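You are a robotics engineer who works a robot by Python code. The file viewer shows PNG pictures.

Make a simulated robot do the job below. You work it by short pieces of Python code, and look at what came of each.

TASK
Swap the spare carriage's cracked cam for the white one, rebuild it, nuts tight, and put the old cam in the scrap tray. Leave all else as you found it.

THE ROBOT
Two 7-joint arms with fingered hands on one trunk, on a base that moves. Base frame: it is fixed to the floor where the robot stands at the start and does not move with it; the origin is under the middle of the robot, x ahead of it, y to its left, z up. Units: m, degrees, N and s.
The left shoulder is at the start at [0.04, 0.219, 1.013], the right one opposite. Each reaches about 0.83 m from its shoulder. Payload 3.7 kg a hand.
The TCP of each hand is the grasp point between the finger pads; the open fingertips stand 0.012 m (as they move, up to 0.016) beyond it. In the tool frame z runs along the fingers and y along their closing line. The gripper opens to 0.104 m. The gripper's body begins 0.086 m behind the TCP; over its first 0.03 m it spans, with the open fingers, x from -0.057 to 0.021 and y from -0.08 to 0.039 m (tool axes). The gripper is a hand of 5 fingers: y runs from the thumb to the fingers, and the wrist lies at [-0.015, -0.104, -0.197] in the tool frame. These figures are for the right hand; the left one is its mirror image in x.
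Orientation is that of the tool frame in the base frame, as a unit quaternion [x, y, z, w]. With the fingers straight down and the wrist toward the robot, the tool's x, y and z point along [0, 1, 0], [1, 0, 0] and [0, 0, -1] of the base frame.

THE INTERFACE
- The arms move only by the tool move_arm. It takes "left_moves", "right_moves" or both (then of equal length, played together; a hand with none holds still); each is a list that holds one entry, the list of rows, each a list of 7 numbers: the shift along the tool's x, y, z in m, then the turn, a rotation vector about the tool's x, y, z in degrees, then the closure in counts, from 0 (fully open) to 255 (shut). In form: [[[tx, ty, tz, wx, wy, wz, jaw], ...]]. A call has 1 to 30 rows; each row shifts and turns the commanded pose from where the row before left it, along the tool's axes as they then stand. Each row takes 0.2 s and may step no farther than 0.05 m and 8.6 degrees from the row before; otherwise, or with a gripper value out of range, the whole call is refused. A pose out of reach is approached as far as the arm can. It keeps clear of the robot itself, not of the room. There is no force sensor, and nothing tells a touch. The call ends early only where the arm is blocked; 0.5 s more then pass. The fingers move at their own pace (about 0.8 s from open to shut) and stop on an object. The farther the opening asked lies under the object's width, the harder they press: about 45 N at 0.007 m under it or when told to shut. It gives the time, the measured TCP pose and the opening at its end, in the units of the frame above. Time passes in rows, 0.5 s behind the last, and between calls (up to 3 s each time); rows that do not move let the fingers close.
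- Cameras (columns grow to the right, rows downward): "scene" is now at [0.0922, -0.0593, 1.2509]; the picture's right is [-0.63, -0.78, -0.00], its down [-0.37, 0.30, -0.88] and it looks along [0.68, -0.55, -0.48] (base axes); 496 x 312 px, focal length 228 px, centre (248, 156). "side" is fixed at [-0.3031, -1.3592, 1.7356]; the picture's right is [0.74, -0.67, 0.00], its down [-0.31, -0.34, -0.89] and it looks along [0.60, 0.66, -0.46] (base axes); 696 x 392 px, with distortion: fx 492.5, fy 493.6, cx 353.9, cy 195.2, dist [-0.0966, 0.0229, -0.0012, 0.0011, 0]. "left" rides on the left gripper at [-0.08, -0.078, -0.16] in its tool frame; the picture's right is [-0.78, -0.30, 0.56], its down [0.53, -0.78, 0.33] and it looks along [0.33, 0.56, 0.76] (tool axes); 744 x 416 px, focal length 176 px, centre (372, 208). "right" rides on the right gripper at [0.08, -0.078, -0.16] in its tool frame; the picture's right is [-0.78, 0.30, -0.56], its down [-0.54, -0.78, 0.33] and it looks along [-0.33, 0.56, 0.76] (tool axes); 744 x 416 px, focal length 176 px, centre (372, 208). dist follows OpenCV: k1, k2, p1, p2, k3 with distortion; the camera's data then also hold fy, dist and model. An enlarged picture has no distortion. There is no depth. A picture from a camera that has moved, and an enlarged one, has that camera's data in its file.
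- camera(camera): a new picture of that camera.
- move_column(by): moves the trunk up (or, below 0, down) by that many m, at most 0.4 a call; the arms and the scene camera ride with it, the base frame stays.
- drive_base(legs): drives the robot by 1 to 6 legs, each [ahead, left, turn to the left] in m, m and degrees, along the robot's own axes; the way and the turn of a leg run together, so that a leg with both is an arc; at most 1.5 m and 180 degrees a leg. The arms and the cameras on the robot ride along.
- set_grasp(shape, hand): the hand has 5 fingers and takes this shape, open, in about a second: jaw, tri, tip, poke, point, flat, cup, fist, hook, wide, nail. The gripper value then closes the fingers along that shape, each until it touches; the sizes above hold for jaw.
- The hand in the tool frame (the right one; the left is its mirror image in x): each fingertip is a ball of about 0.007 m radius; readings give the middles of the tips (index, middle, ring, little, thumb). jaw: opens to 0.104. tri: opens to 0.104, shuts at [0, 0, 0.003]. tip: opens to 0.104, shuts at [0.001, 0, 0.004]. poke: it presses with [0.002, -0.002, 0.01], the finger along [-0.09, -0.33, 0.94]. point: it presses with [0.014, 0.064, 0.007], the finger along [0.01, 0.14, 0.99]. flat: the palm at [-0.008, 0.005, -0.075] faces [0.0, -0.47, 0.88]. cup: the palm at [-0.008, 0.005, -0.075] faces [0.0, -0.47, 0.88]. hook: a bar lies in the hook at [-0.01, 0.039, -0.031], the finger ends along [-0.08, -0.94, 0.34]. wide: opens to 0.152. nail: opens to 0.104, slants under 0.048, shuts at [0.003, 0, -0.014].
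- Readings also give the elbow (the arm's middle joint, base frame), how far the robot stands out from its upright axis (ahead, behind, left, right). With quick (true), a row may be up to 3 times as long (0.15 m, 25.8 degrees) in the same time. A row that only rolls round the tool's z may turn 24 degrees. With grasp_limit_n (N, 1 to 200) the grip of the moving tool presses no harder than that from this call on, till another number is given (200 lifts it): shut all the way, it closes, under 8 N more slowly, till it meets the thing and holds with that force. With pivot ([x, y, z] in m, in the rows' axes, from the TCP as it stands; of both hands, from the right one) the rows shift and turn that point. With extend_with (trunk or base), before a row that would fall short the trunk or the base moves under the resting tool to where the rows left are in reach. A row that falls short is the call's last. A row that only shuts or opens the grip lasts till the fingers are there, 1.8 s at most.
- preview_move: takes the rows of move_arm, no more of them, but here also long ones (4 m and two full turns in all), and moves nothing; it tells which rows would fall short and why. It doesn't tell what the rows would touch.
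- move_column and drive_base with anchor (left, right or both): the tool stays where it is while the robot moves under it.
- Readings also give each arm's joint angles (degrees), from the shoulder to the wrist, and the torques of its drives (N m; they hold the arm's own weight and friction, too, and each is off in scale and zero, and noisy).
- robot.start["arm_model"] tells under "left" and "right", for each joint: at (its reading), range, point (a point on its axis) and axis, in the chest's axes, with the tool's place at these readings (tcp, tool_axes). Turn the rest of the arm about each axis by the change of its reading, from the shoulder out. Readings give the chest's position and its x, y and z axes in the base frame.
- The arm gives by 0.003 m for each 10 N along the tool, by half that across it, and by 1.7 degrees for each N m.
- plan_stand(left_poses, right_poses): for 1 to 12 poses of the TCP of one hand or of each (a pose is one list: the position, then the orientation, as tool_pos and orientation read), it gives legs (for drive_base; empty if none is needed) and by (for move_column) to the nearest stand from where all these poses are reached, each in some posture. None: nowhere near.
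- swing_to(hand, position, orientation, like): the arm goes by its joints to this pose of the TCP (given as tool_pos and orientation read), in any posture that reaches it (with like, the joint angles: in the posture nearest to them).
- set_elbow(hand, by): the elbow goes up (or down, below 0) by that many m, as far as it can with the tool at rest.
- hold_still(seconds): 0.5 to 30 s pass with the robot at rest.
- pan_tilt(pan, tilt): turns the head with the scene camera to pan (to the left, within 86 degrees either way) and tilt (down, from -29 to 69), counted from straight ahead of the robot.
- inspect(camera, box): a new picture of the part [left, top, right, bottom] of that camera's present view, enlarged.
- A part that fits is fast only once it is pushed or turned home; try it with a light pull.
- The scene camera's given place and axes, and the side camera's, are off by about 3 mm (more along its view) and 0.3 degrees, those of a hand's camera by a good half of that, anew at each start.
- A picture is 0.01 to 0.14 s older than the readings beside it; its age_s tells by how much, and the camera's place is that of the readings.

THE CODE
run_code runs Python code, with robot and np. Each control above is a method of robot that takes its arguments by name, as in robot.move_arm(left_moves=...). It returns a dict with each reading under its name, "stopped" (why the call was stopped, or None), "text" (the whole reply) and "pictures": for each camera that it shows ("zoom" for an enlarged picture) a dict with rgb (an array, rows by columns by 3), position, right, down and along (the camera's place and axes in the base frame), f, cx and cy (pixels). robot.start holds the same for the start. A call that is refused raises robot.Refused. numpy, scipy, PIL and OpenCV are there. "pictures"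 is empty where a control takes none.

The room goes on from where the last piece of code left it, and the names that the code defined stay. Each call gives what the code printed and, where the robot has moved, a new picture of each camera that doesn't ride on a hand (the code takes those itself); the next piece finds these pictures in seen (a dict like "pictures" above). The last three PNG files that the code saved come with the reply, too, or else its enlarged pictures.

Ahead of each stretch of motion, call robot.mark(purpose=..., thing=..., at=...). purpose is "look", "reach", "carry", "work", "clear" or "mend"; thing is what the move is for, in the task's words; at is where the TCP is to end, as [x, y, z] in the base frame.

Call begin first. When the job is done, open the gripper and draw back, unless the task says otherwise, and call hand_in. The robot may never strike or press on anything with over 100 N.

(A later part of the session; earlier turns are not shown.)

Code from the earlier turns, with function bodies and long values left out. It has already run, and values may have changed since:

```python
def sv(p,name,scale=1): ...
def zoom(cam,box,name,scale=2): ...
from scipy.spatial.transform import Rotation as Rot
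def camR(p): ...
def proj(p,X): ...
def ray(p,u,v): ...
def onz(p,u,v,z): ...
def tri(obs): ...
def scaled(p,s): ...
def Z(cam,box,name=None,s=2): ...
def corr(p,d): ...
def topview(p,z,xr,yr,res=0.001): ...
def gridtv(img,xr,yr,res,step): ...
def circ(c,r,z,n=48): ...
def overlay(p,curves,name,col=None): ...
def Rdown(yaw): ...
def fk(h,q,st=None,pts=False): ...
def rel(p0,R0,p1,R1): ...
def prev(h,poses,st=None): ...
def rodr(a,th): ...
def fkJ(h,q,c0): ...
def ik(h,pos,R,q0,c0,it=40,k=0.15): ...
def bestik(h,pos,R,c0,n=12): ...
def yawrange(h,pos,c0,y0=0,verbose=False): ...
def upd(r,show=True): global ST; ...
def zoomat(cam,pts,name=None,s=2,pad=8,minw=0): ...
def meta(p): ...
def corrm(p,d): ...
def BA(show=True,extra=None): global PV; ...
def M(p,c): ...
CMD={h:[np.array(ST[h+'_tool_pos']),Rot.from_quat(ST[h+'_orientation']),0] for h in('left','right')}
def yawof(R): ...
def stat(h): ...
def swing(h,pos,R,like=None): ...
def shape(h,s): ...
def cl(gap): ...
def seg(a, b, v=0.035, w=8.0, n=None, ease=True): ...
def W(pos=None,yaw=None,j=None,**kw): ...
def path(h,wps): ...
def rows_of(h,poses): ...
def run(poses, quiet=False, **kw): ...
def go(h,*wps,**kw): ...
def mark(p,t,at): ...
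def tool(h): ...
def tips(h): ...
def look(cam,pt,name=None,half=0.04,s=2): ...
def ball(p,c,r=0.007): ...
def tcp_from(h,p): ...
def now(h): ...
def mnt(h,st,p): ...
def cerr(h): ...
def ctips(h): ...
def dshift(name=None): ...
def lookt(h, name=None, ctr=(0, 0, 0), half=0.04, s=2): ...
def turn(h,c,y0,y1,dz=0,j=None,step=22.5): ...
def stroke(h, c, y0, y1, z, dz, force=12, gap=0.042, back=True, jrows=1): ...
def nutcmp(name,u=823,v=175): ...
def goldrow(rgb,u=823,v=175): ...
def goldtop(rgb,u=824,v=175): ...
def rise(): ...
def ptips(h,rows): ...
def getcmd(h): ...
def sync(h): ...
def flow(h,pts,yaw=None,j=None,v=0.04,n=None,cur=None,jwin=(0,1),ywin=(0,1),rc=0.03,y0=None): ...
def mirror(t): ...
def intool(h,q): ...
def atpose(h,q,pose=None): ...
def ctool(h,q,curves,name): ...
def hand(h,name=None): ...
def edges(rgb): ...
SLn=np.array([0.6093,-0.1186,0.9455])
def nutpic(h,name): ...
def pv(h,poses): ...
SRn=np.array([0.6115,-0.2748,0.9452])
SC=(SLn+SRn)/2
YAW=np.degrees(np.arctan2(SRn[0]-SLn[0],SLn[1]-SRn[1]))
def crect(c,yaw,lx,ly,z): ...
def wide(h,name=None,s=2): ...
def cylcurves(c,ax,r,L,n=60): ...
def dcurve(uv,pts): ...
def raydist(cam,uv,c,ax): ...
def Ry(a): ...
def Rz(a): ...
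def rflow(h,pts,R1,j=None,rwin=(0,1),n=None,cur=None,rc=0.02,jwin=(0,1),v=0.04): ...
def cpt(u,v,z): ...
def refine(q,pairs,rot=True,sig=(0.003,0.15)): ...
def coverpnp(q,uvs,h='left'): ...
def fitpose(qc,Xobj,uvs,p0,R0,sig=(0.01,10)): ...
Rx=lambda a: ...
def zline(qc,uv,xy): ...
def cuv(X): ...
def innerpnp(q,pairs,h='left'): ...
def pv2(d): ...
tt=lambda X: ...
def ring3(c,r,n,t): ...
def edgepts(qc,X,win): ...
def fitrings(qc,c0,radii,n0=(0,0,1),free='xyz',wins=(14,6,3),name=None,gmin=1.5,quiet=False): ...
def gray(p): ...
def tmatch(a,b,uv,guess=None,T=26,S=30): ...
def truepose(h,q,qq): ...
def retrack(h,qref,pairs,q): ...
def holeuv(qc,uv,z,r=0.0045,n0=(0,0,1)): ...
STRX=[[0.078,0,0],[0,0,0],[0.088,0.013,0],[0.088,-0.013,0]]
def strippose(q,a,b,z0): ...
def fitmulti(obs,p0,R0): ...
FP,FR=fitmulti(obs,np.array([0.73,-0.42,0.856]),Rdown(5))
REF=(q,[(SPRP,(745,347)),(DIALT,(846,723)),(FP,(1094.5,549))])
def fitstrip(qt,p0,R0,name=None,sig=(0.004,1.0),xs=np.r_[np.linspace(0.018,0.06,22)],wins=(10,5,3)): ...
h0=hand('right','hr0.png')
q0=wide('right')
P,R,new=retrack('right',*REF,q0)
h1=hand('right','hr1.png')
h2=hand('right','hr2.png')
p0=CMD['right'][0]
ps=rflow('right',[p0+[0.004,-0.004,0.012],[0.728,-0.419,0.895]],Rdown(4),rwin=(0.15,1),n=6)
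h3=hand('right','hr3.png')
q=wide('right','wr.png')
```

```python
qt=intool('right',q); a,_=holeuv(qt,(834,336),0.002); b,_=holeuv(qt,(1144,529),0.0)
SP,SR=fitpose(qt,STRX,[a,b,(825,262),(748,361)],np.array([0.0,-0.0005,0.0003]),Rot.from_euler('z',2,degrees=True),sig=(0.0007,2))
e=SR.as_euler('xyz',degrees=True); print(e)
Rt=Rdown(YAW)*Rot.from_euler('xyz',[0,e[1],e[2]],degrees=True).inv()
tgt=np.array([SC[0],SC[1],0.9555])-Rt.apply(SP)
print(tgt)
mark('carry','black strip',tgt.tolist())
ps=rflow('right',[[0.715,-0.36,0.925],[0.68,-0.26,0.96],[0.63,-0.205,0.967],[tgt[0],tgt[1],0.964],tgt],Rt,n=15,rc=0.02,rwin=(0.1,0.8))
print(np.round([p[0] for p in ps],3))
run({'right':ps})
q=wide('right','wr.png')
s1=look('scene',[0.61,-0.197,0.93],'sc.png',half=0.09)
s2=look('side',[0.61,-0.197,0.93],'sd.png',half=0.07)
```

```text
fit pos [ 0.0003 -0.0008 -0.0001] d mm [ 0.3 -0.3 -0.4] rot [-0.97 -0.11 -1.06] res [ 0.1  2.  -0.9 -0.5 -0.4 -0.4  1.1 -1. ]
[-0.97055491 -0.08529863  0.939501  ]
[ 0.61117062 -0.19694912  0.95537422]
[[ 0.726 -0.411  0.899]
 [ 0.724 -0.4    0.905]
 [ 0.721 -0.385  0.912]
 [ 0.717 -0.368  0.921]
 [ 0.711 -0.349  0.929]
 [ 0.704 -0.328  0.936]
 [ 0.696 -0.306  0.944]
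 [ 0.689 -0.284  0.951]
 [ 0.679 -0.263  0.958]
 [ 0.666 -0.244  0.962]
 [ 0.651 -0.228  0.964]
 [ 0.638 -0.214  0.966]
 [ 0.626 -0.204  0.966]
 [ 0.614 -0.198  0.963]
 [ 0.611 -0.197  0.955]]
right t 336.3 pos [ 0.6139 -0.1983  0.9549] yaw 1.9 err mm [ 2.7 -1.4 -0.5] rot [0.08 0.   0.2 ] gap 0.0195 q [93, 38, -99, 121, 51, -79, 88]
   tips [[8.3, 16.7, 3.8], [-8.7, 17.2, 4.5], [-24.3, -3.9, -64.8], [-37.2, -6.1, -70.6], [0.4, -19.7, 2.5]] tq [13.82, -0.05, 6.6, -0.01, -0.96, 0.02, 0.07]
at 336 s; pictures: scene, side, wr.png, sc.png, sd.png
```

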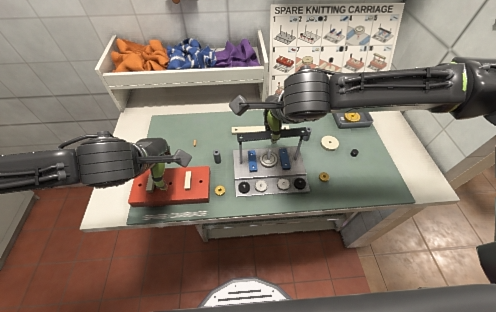

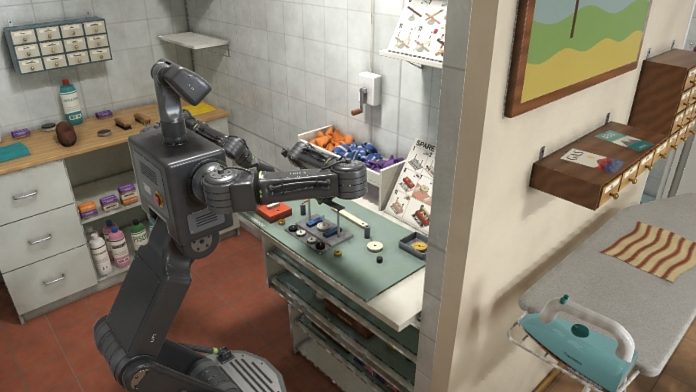

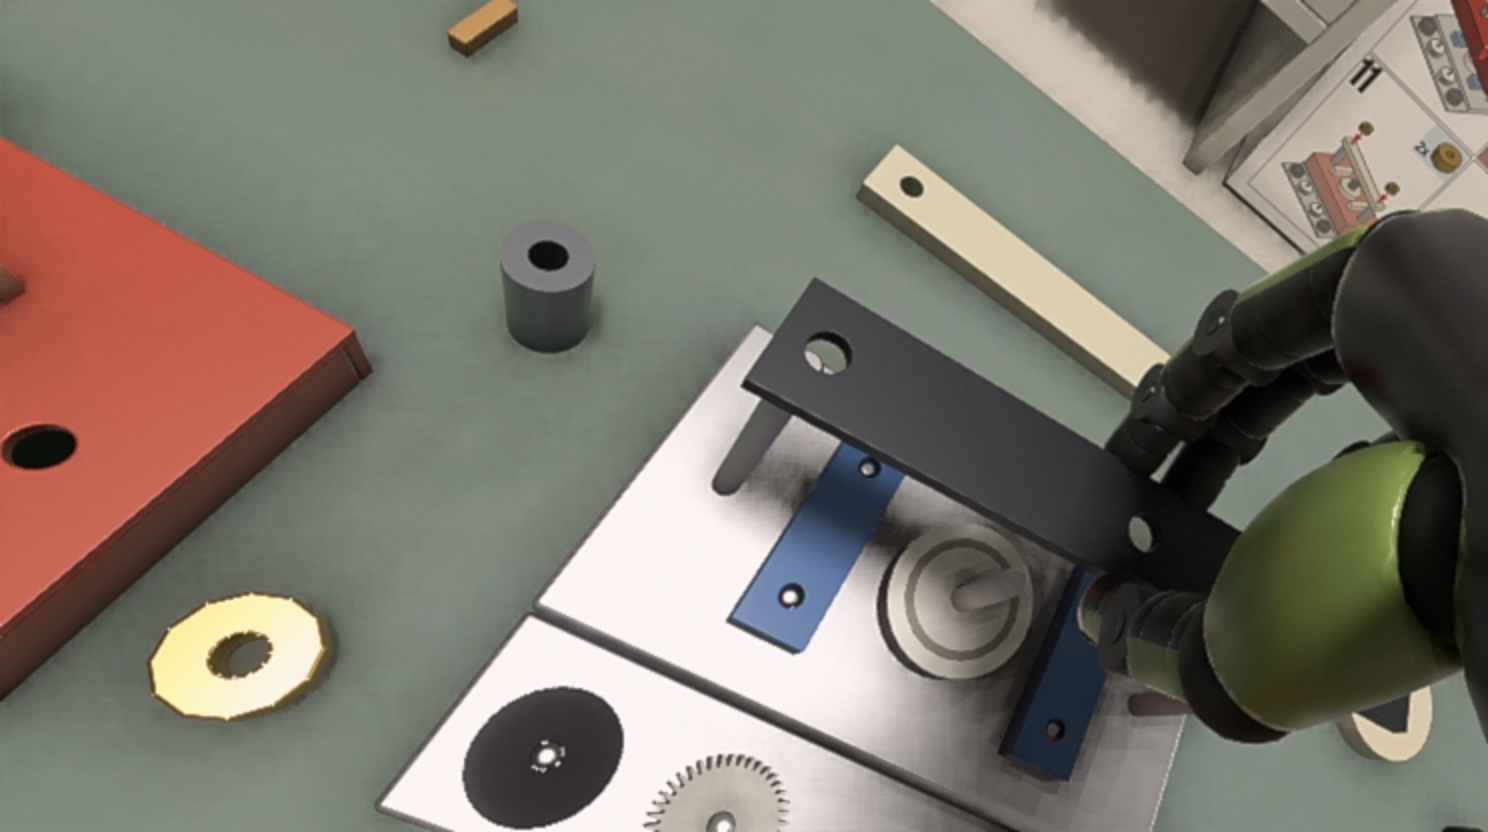

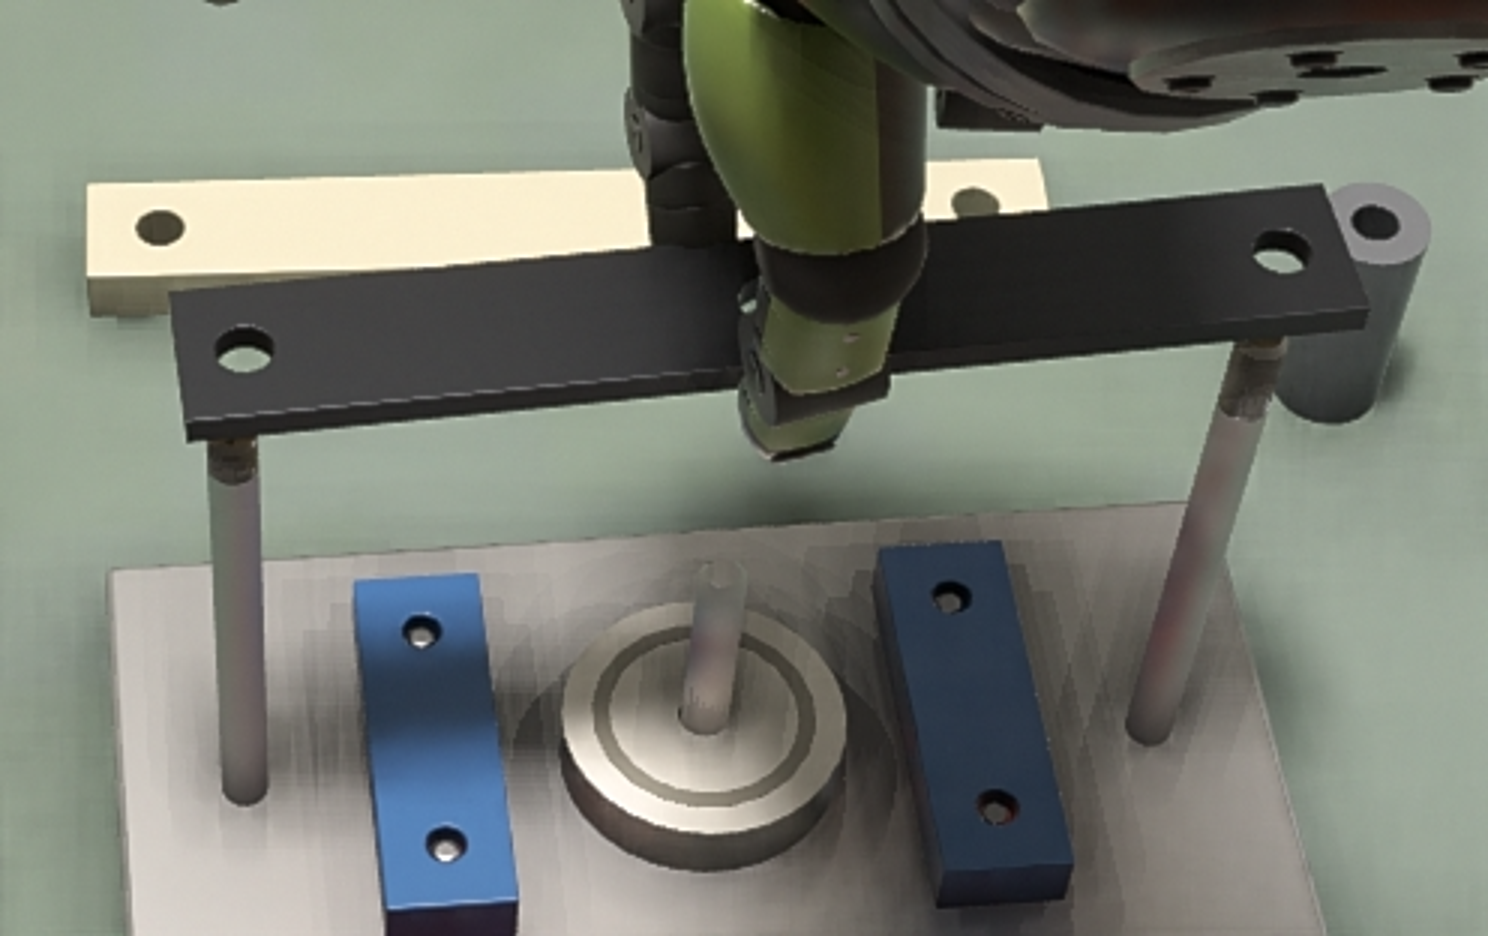

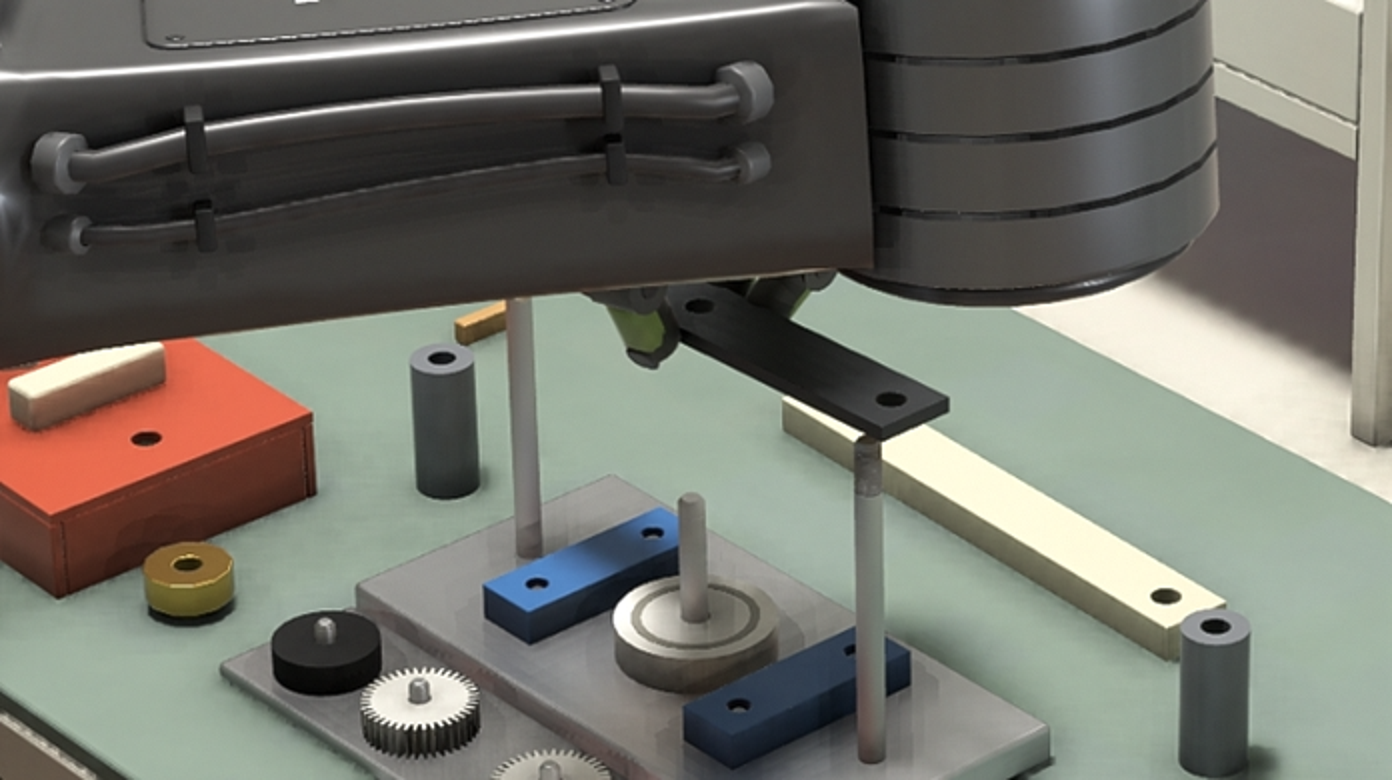

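```python
B0=lambda S,z=0.843:np.array([S[0],S[1],z])
s1r=refine(s1,[(B0(SLn),(244,787)),(B0(SRn),(1150,727)),(cpt(0,0,0.8944),(721,575)),(np.array(SLn),(231.5,398)),(np.array(SRn),(1263,337))],rot=False,sig=(0.002,0.1))
s2r=refine(s2,[(np.array(SRn),(868,440)),(B0(SLn),(528,549)),(cpt(0,0,0.8944),(691,497)),(B0(SRn),(871,756))],rot=False,sig=(0.002,0.1))
qq=innerpnp(q,[(B0(SLn),(725,483)),(cpt(-0.0335,0.0355,0.855),(806,649)),(cpt(-0.0335,0.0575,0.855),(735,617)),(cpt(0,0,0.855),(962,598)),(np.array(SLn),(811,367))],h='right')
obs=[(s1r,[0.078,0,0],(244.5,348)),(s1r,[-0.078,0,0],(1282,250.5)),(s1r,[0.088,0.013,0],(170,293)),(s1r,[0.088,-0.013,0],(186,423)),(s1r,[-0.088,-0.013,0],(1368,308)),(s1r,[-0.088,0.013,0],(1322,184)),
     (s2r,[0,0,0],(698,305)),(s2r,[-0.078,0,0],(890,399)),(s2r,[-0.088,0.013,0],(949,396)),(s2r,[-0.088,-0.013,0],(882,429)),
     (qq,[0.078,0,0],(828,353)),(qq,[0,0,0],(1144,532)),(qq,[0.088,0.013,0],(814,277)),(qq,[0.088,-0.013,0],(743,382))]
FP,FR=fitmulti(obs,np.array([0.613,-0.198,0.955]),Rdown(2))
for X in ([0.078,0,0],[0,0,0],[-0.078,0,0]): print(np.round(cuv(FP+FR.apply(X)),4))
print('rot vs carriage',np.round((FR*Rdown(YAW).inv()).as_rotvec(degrees=True),2))
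```

```text
refine [-0.5  0.4 -0.4] [ 0.  0. -0.] res px [ 1.4  0.7 -0.9 -0.8  2.2 -0.6 -2.3  1.7 -0.2 -1.1]
refine [-0.2  0.5  0.2] [-0. -0. -0.] res px [-0.5 -0.1  0.4  1.6 -0.5 -0.3  0.6 -1. ]
refine [ 1.8 -2.5  0.1] [0.03 0.16 0.04] res px [ 2.6  0.5 -0.4  0.8 -2.5 -2.6  2.3  0.6 -1.   0.5]
hand true - cmd (mm) [ 2.5 -0.   1.7] true [ 0.6137 -0.197   0.9571]
res [-2.   2.4 -2.8  1.2 -4.6 -1.2 -2.4  0.8  1.2  1.2 -2.4 -0.4 -0.4 -1.1
 -0.2 -0.5 -0.  -0.3 -0.7 -2.4  4.6  3.3  2.6  1.2  3.6  3.   5.3  1.1]
[-8.000e-04  7.590e-02  9.574e-01]
[ 0.003  -0.002   0.9569]
[ 0.0067 -0.0799  0.9564]
rot vs carriage [0.34 1.16 2.78]
at 336 s; pictures: none, as the robot has not moved
```

```python
FP2,FR2=fitmulti(obs[:10],FP,FR)
for X in ([0.078,0,0],[0,0,0],[-0.078,0,0]): print(np.round(cuv(FP2+FR2.apply(X)),4))
rv=(FR2*Rdown(YAW).inv()).as_rotvec(degrees=True); print(rv)
mark('work','black strip onto the studs',[0.609,-0.1955,0.93])
go('right',W(d=[-0.0020,0.0012,-0.003],yaw=Rot.from_rotvec([-rv[0]*0.5,0,-rv[2]],degrees=True)*CMD['right'][1],n=2))
OB1=(s1,s2,q)
q=wide('right','wr.png')
s1=look('scene',[0.61,-0.197,0.93],'sc.png',half=0.09)
s2=look('side',[0.61,-0.197,0.93],'sd.png',half=0.07)
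```

```text
res [ 0.1  1.8 -0.9  1.  -2.3 -1.5 -0.4 -0.1  3.   0.8 -0.4 -0.4  1.  -0.3
  1.   0.2  1.1  0.5  0.3 -1.9]
[-5.000e-04  7.560e-02  9.571e-01]
[ 0.0032 -0.0023  0.9567]
[ 0.0069 -0.0803  0.9563]
[0.25423148 1.35750563 2.69628075]
right t 337.1 pos [ 0.6093 -0.1977  0.9545] yaw -1.0 err mm [ 0.1 -2.   2.1] rot [ 0.04 -0.   -0.02] gap 0.018 q [93, 36, -98, 121, 51, -82, 91]
   tips [[8.3, 16.7, 3.8], [-8.7, 17.2, 4.5], [-24.3, -3.9, -64.8], [-37.2, -6.1, -70.6], [0.4, -19.7, 2.5]] tq [14.0, -0.66, 6.6, 0.02, -0.98, -0.07, 0.09]
at 337 s; pictures: scene, side, wr.png, sc.png, sd.png
```

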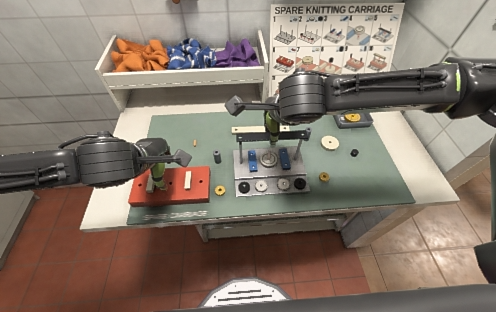

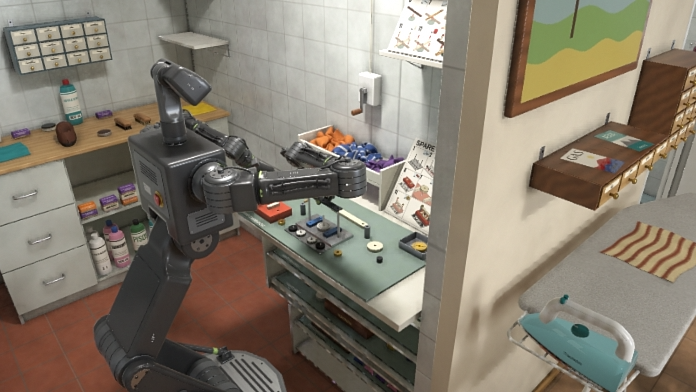

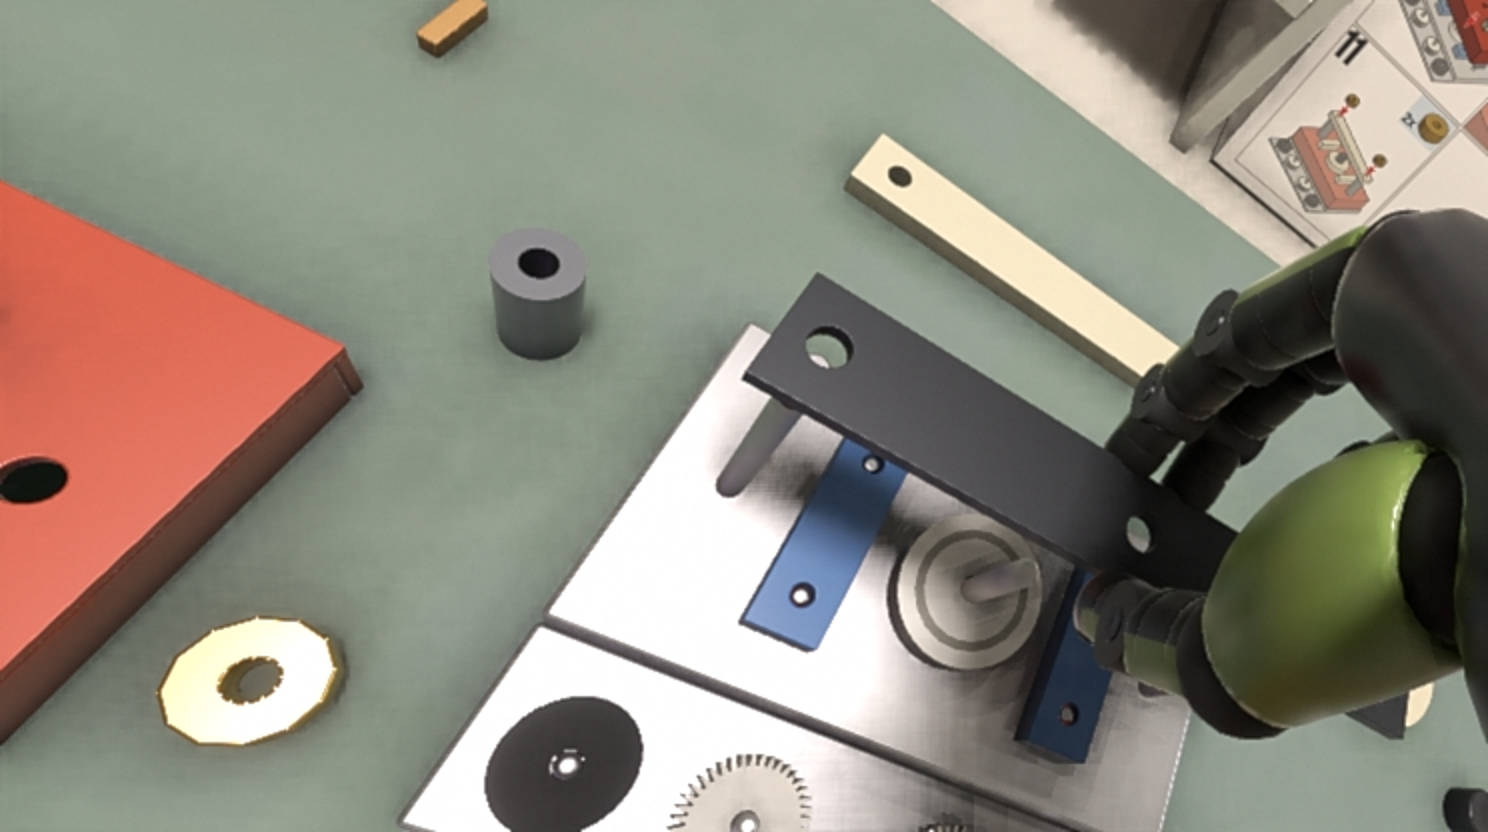

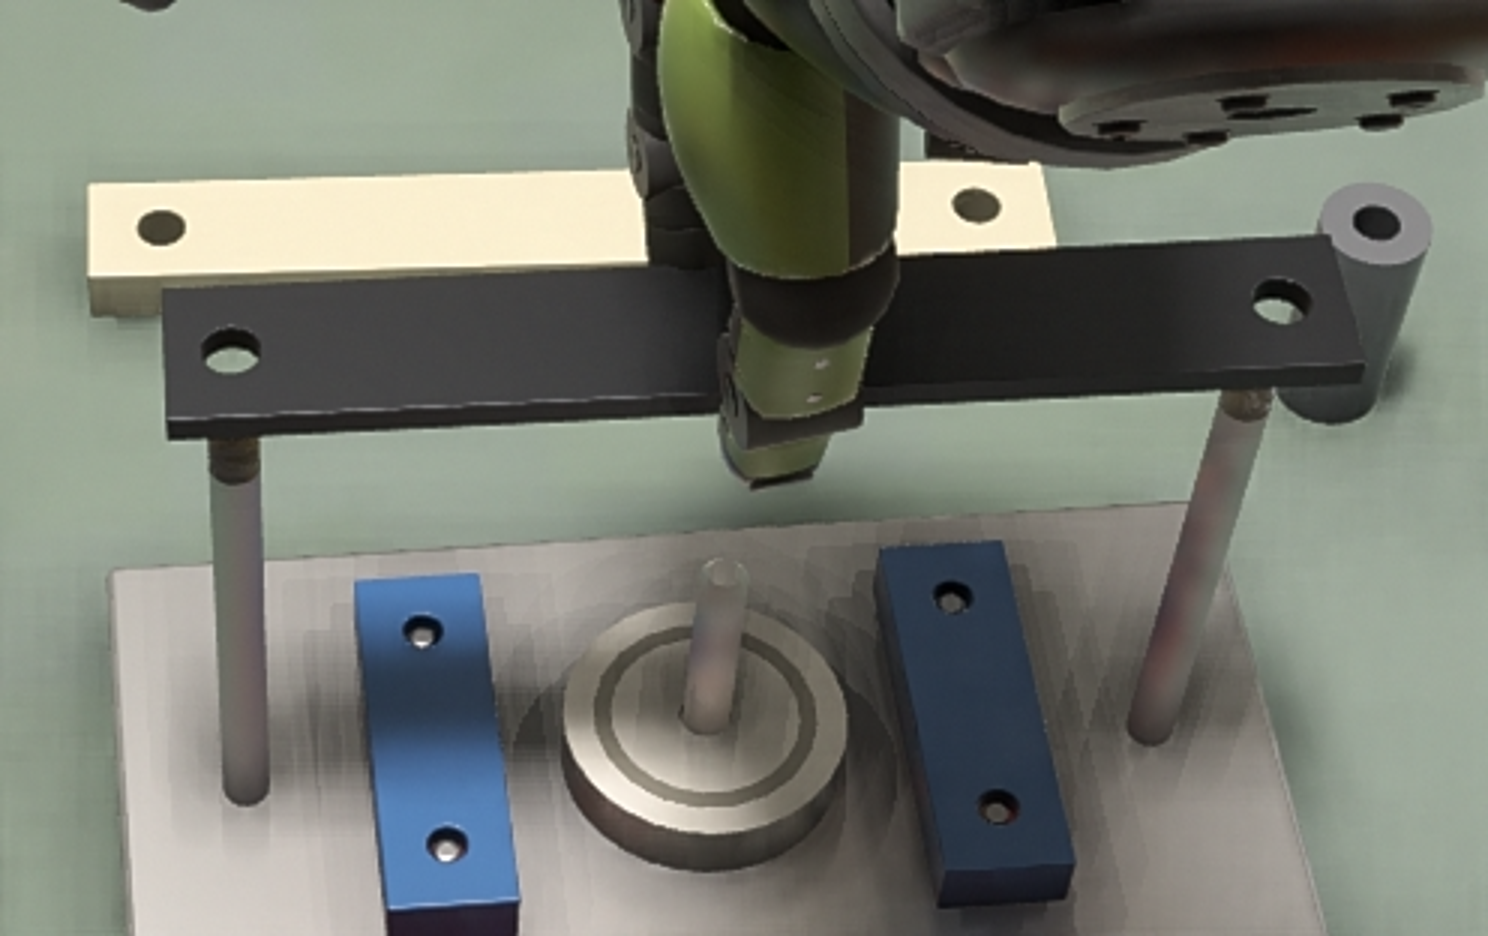

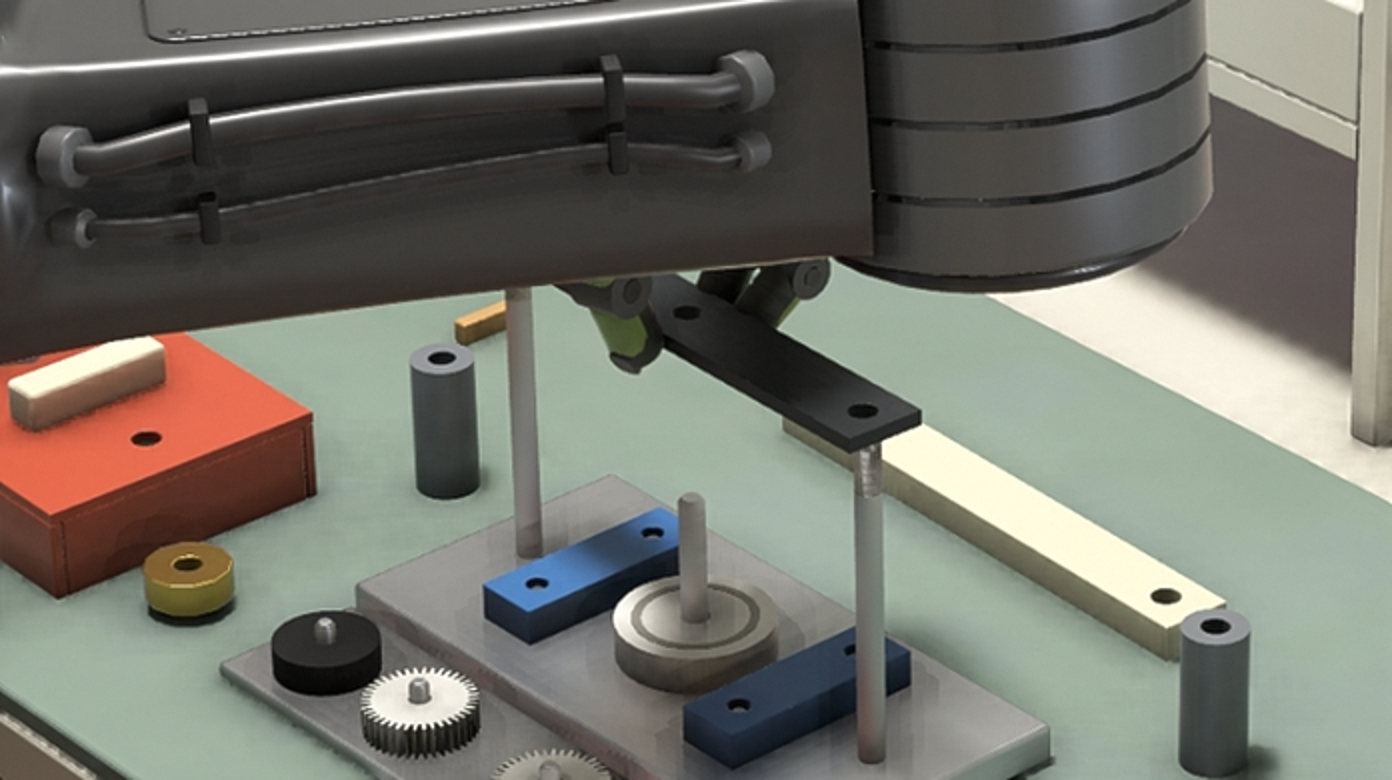

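```python
def recam(ref,new,pairs,pts=None):
    # carry a refined fixed camera over to a new picture of the same view by the shift of static marks
    a,b=gray(ref),gray(new); d=[]
    for uv in pairs:
        w,mx=tmatch(a,b,uv,S=14)
        if w is not None and mx>0.8: d.append(np.array(w)-uv)
    d=np.median(d,0); o=dict(ref); o['rgb']=new['rgb']; o['cx']=ref['cx']+d[0]; o['cy']=ref['cy']+d[1]; print('shift',d.round(1)); return o
s1n=recam(s1r,s1,[(421,633),(445,845),(950,598),(997,807),(244,787)]); s2n=recam(s2r,s2,[(537,582),(739,705),(652,532),(419,690)])
obs=[(s1n,[0.078,0,0],(231,350)),(s1n,[-0.078,0,0],(1282.5,301)),(s1n,[0.088,0.013,0],(162,290)),(s1n,[0.088,-0.013,0],(167,421)),(s1n,[-0.088,-0.013,0],(1364,364)),(s1n,[-0.088,0.013,0],(1330,235)),
     (s2n,[0,0,0],(686.5,312)),(s2n,[-0.078,0,0],(863,410.5)),(s2n,[-0.088,0.013,0],(921,410)),(s2n,[-0.088,-0.013,0],(850,440))]
FP,FR=fitmulti(obs,FP2,FR2)
for X in ([0.078,0,0],[0,0,0],[-0.078,0,0]): print(np.round(cuv(FP+FR.apply(X)),4))
print('rot vs carriage',np.round((FR*Rdown(YAW).inv()).as_rotvec(degrees=True),2))
qq=innerpnp(q,[(B0(SLn),(730,485)),(cpt(-0.0335,0.0355,0.855),(817,647)),(cpt(-0.0335,0.0575,0.855),(746,618)),(cpt(0,0,0.855),(974,588))],h='right')
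zl=(FP+FR.apply([0.078,0,0]))[2]
print('hand cam: left hole',np.round(cuv(onz(qq,830,347,zl)),4),'mid',np.round(cuv(onz(qq,1142,533,FP[2])),4))
```

```text
shift [0.9 0. ]
shift [ 0. -0.]
res [ 0.5  0.9 -1.4  0.6 -0.6 -1.1 -1.1  0.1  2.6  0.1 -0.4 -0.4  0.2  0.6
 -0.2  0.8  1.5 -0.1 -0.4 -1.1]
[0.0022 0.0775 0.954 ]
[ 2.000e-04 -4.000e-04  9.545e-01]
[-0.0018 -0.0784  0.955 ]
rot vs carriage [-0.37  0.9  -1.49]
refine [ 2.3 -1.9 -0.6] [-0.03  0.05  0.07] res px [ 1.  -0.4  1.6  0.9 -2.3 -2.1 -0.   1.7]
hand true - cmd (mm) [ 1.8 -0.6  2.4] true [ 0.611  -0.1964  0.9548]
hand cam: left hole [0.0017 0.0782 0.954 ] mid [-7.000e-04  1.000e-04  9.545e-01]
at 337 s; pictures: none, as the robot has not moved
```

```python
go('right',W(d=[0,0.0002,-0.002],yaw=Rz(1.2)*CMD['right'][1],n=3))
def stripfix(prev_obs,P0,R0):
    n1=look('scene',[0.61,-0.197,0.93],'sc.png',half=0.09); n2=look('side',[0.61,-0.197,0.93],'sd.png',half=0.07)
    c1=recam(s1r,n1,[(421,633),(445,845),(950,598),(997,807),(244,787)]); c2=recam(s2r,n2,[(537,582),(739,705),(652,532),(419,690)])
    out=[]
    for qc,X,uv in prev_obs:
        cn=c1 if qc['rgb'].shape==c1['rgb'].shape else c2
        w,mx=tmatch(gray(qc),gray(cn),uv,T=(34 if abs(X[1])<1e-6 and cn is c1 else 18),S=28)
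        if w is not None and mx>0.7: out.append((cn,X,w))
    print(len(out),'of',len(prev_obs))
    P,R=fitmulti(out,P0,R0)
    for X in ([0.078,0,0],[0,0,0],[-0.078,0,0]): print(np.round(cuv(P+R.apply(X)),4))
    print('rot vs carriage',np.round((R*Rdown(YAW).inv()).as_rotvec(degrees=True),2)); return P,R,out
FP,FR,obs2=stripfix(obs,FP,FR)
q=wide('right','wr.png')
```

```text
right t 338.1 pos [ 0.6112 -0.197   0.9496] yaw 0.0 err mm [ 2.  -1.5 -0.8] rot [ 0.12  0.24 -0.25] gap 0.018 q [92, 36, -99, 121, 51, -81, 90]
   tips [[8.3, 16.7, 3.8], [-8.7, 17.2, 4.5], [-24.3, -3.9, -64.8], [-37.2, -6.1, -70.6], [0.4, -19.7, 2.5]] tq [13.87, -0.49, 6.43, -0.18, -1.0, 0.0, 0.08]
shift [ 0. -0.]
shift [0. 0.]
10 of 10
res [  5.5  -7.    3.6  -0.1 -20.7   9.6   1.9  -3.4   5.8   5.2   0.3  -0.6
   9.2   4.3   0.1  -0.3   1.6  -5.7  -0.5   1.8]
[0.0062 0.0771 0.9459]
[ 2.500e-03 -8.000e-04  9.492e-01]
[-0.0011 -0.0786  0.9524]
rot vs carriage [-2.43 -5.71 -2.58]
at 338 s; pictures: scene, side, sc.png, sd.png, wr.png
```

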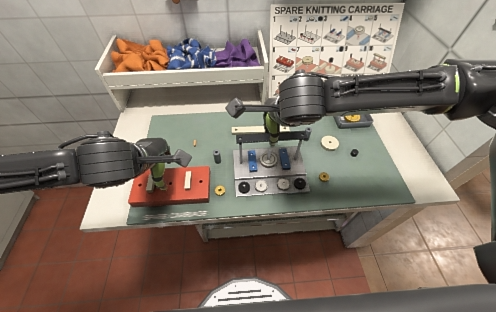

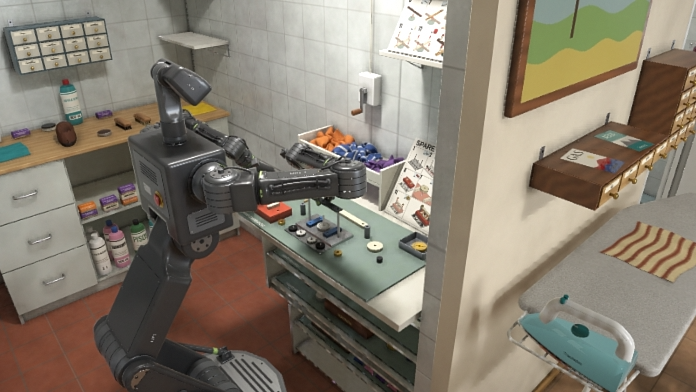

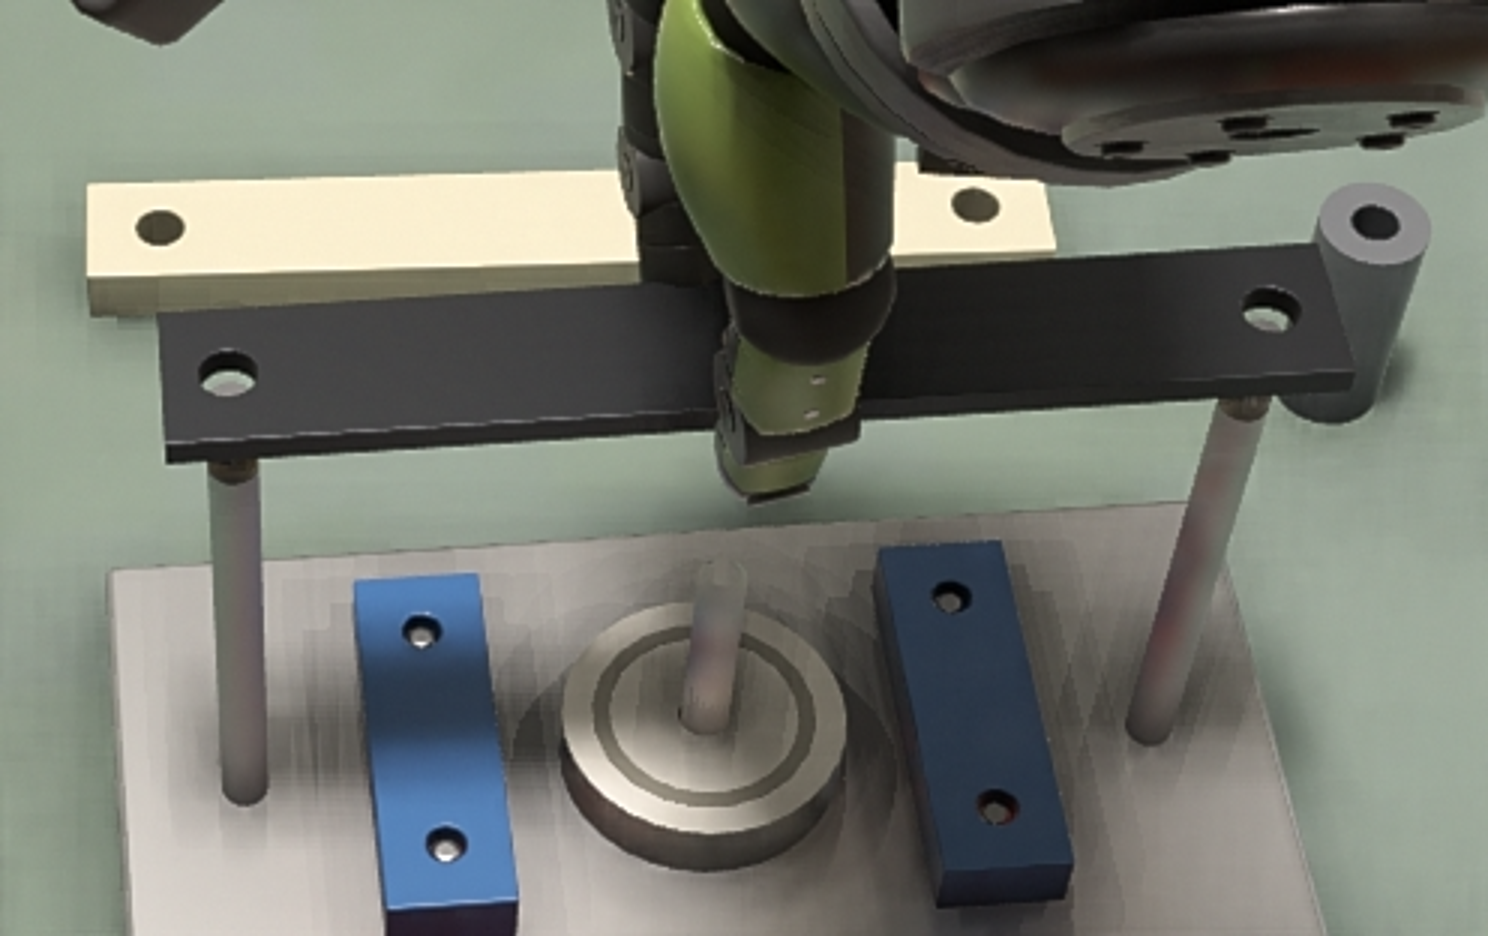

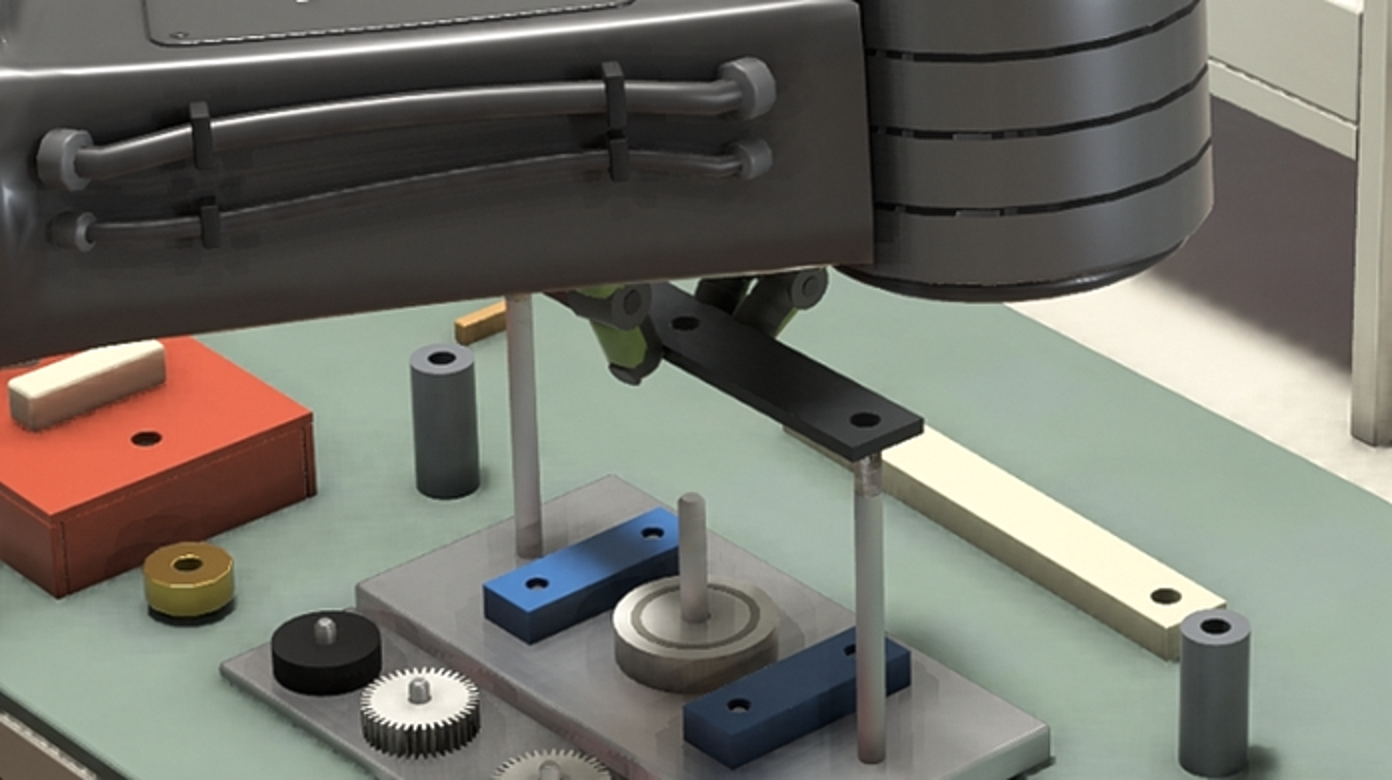

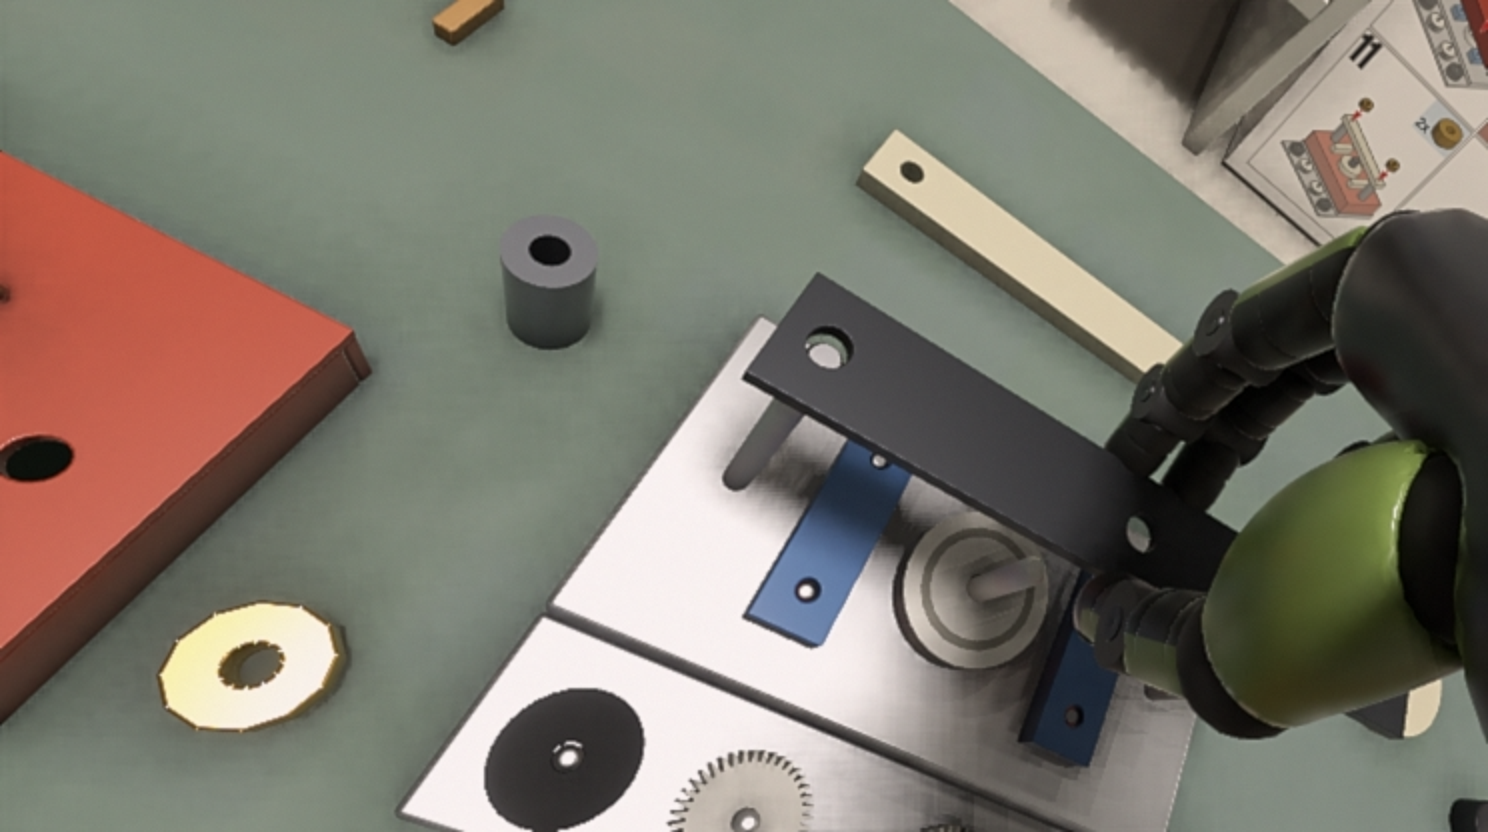

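```python
c1,c2=obs2[0][0],obs2[-1][0]
obs=[(c1,[0.078,0,0],(228,373)),(c1,[-0.078,0,0],(1271,309)),(c1,[0.088,0.013,0],(157,314)),(c1,[0.088,-0.013,0],(165,446)),(c1,[-0.088,-0.013,0],(1355,372)),(c1,[-0.088,0.013,0],(1318,244)),
     (c2,[0,0,0],(684.5,322.5)),(c2,[-0.078,0,0],(865,419)),(c2,[-0.088,0.013,0],(923,419)),(c2,[-0.088,-0.013,0],(853,449))]
FP,FR=fitmulti(obs,FP2,FR2)
for X in ([0.078,0,0],[0,0,0],[-0.078,0,0]): print(np.round(cuv(FP+FR.apply(X)),4))
qa=atpose('right',q); S=onz(qa,825,352,0.9455); H=onz(qa,830,347,(FP+FR.apply([0.078,0,0]))[2]); print('hand cam: hole - stud',np.round((H-S)*1000,1))
```

```text
res [ 0.1  1.3 -0.4  1.8 -0.4 -0.8 -0.6 -0.5  1.9  0.  -0.9 -0.7  0.5  0.1
 -0.   0.9  1.5 -0.9 -0.1 -1.3]
[5.000e-04 7.810e-02 9.508e-01]
[-1.000e-04  1.000e-04  9.512e-01]
[-6.000e-04 -7.790e-02  9.516e-01]
hand cam: hole - stud [-1.  -0.2  5.3]
at 338 s; pictures: none, as the robot has not moved
```

```python
go('right',W(d=[0,0,-0.004],n=3),W(d=[0,0,-0.008],n=3))
q=wide('right','wr.png')
s1=look('scene',[0.61,-0.197,0.93],'sc.png',half=0.09)
```

```text
right t 339.6 pos [ 0.61   -0.1967  0.9385] yaw 0.0 err mm [ 0.8 -1.2  0.1] rot [ 0.04  0.32 -0.25] gap 0.018 q [91, 36, -100, 120, 49, -80, 91]
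   tips [[8.3, 16.7, 3.8], [-8.7, 17.2, 4.5], [-24.3, -3.9, -64.8], [-37.2, -6.1, -70.6], [0.4, -19.7, 2.5]] tq [14.17, -0.11, 6.6, -0.08, -0.82, 0.05, 0.03]
at 340 s; pictures: scene, side, wr.png, sc.png
```

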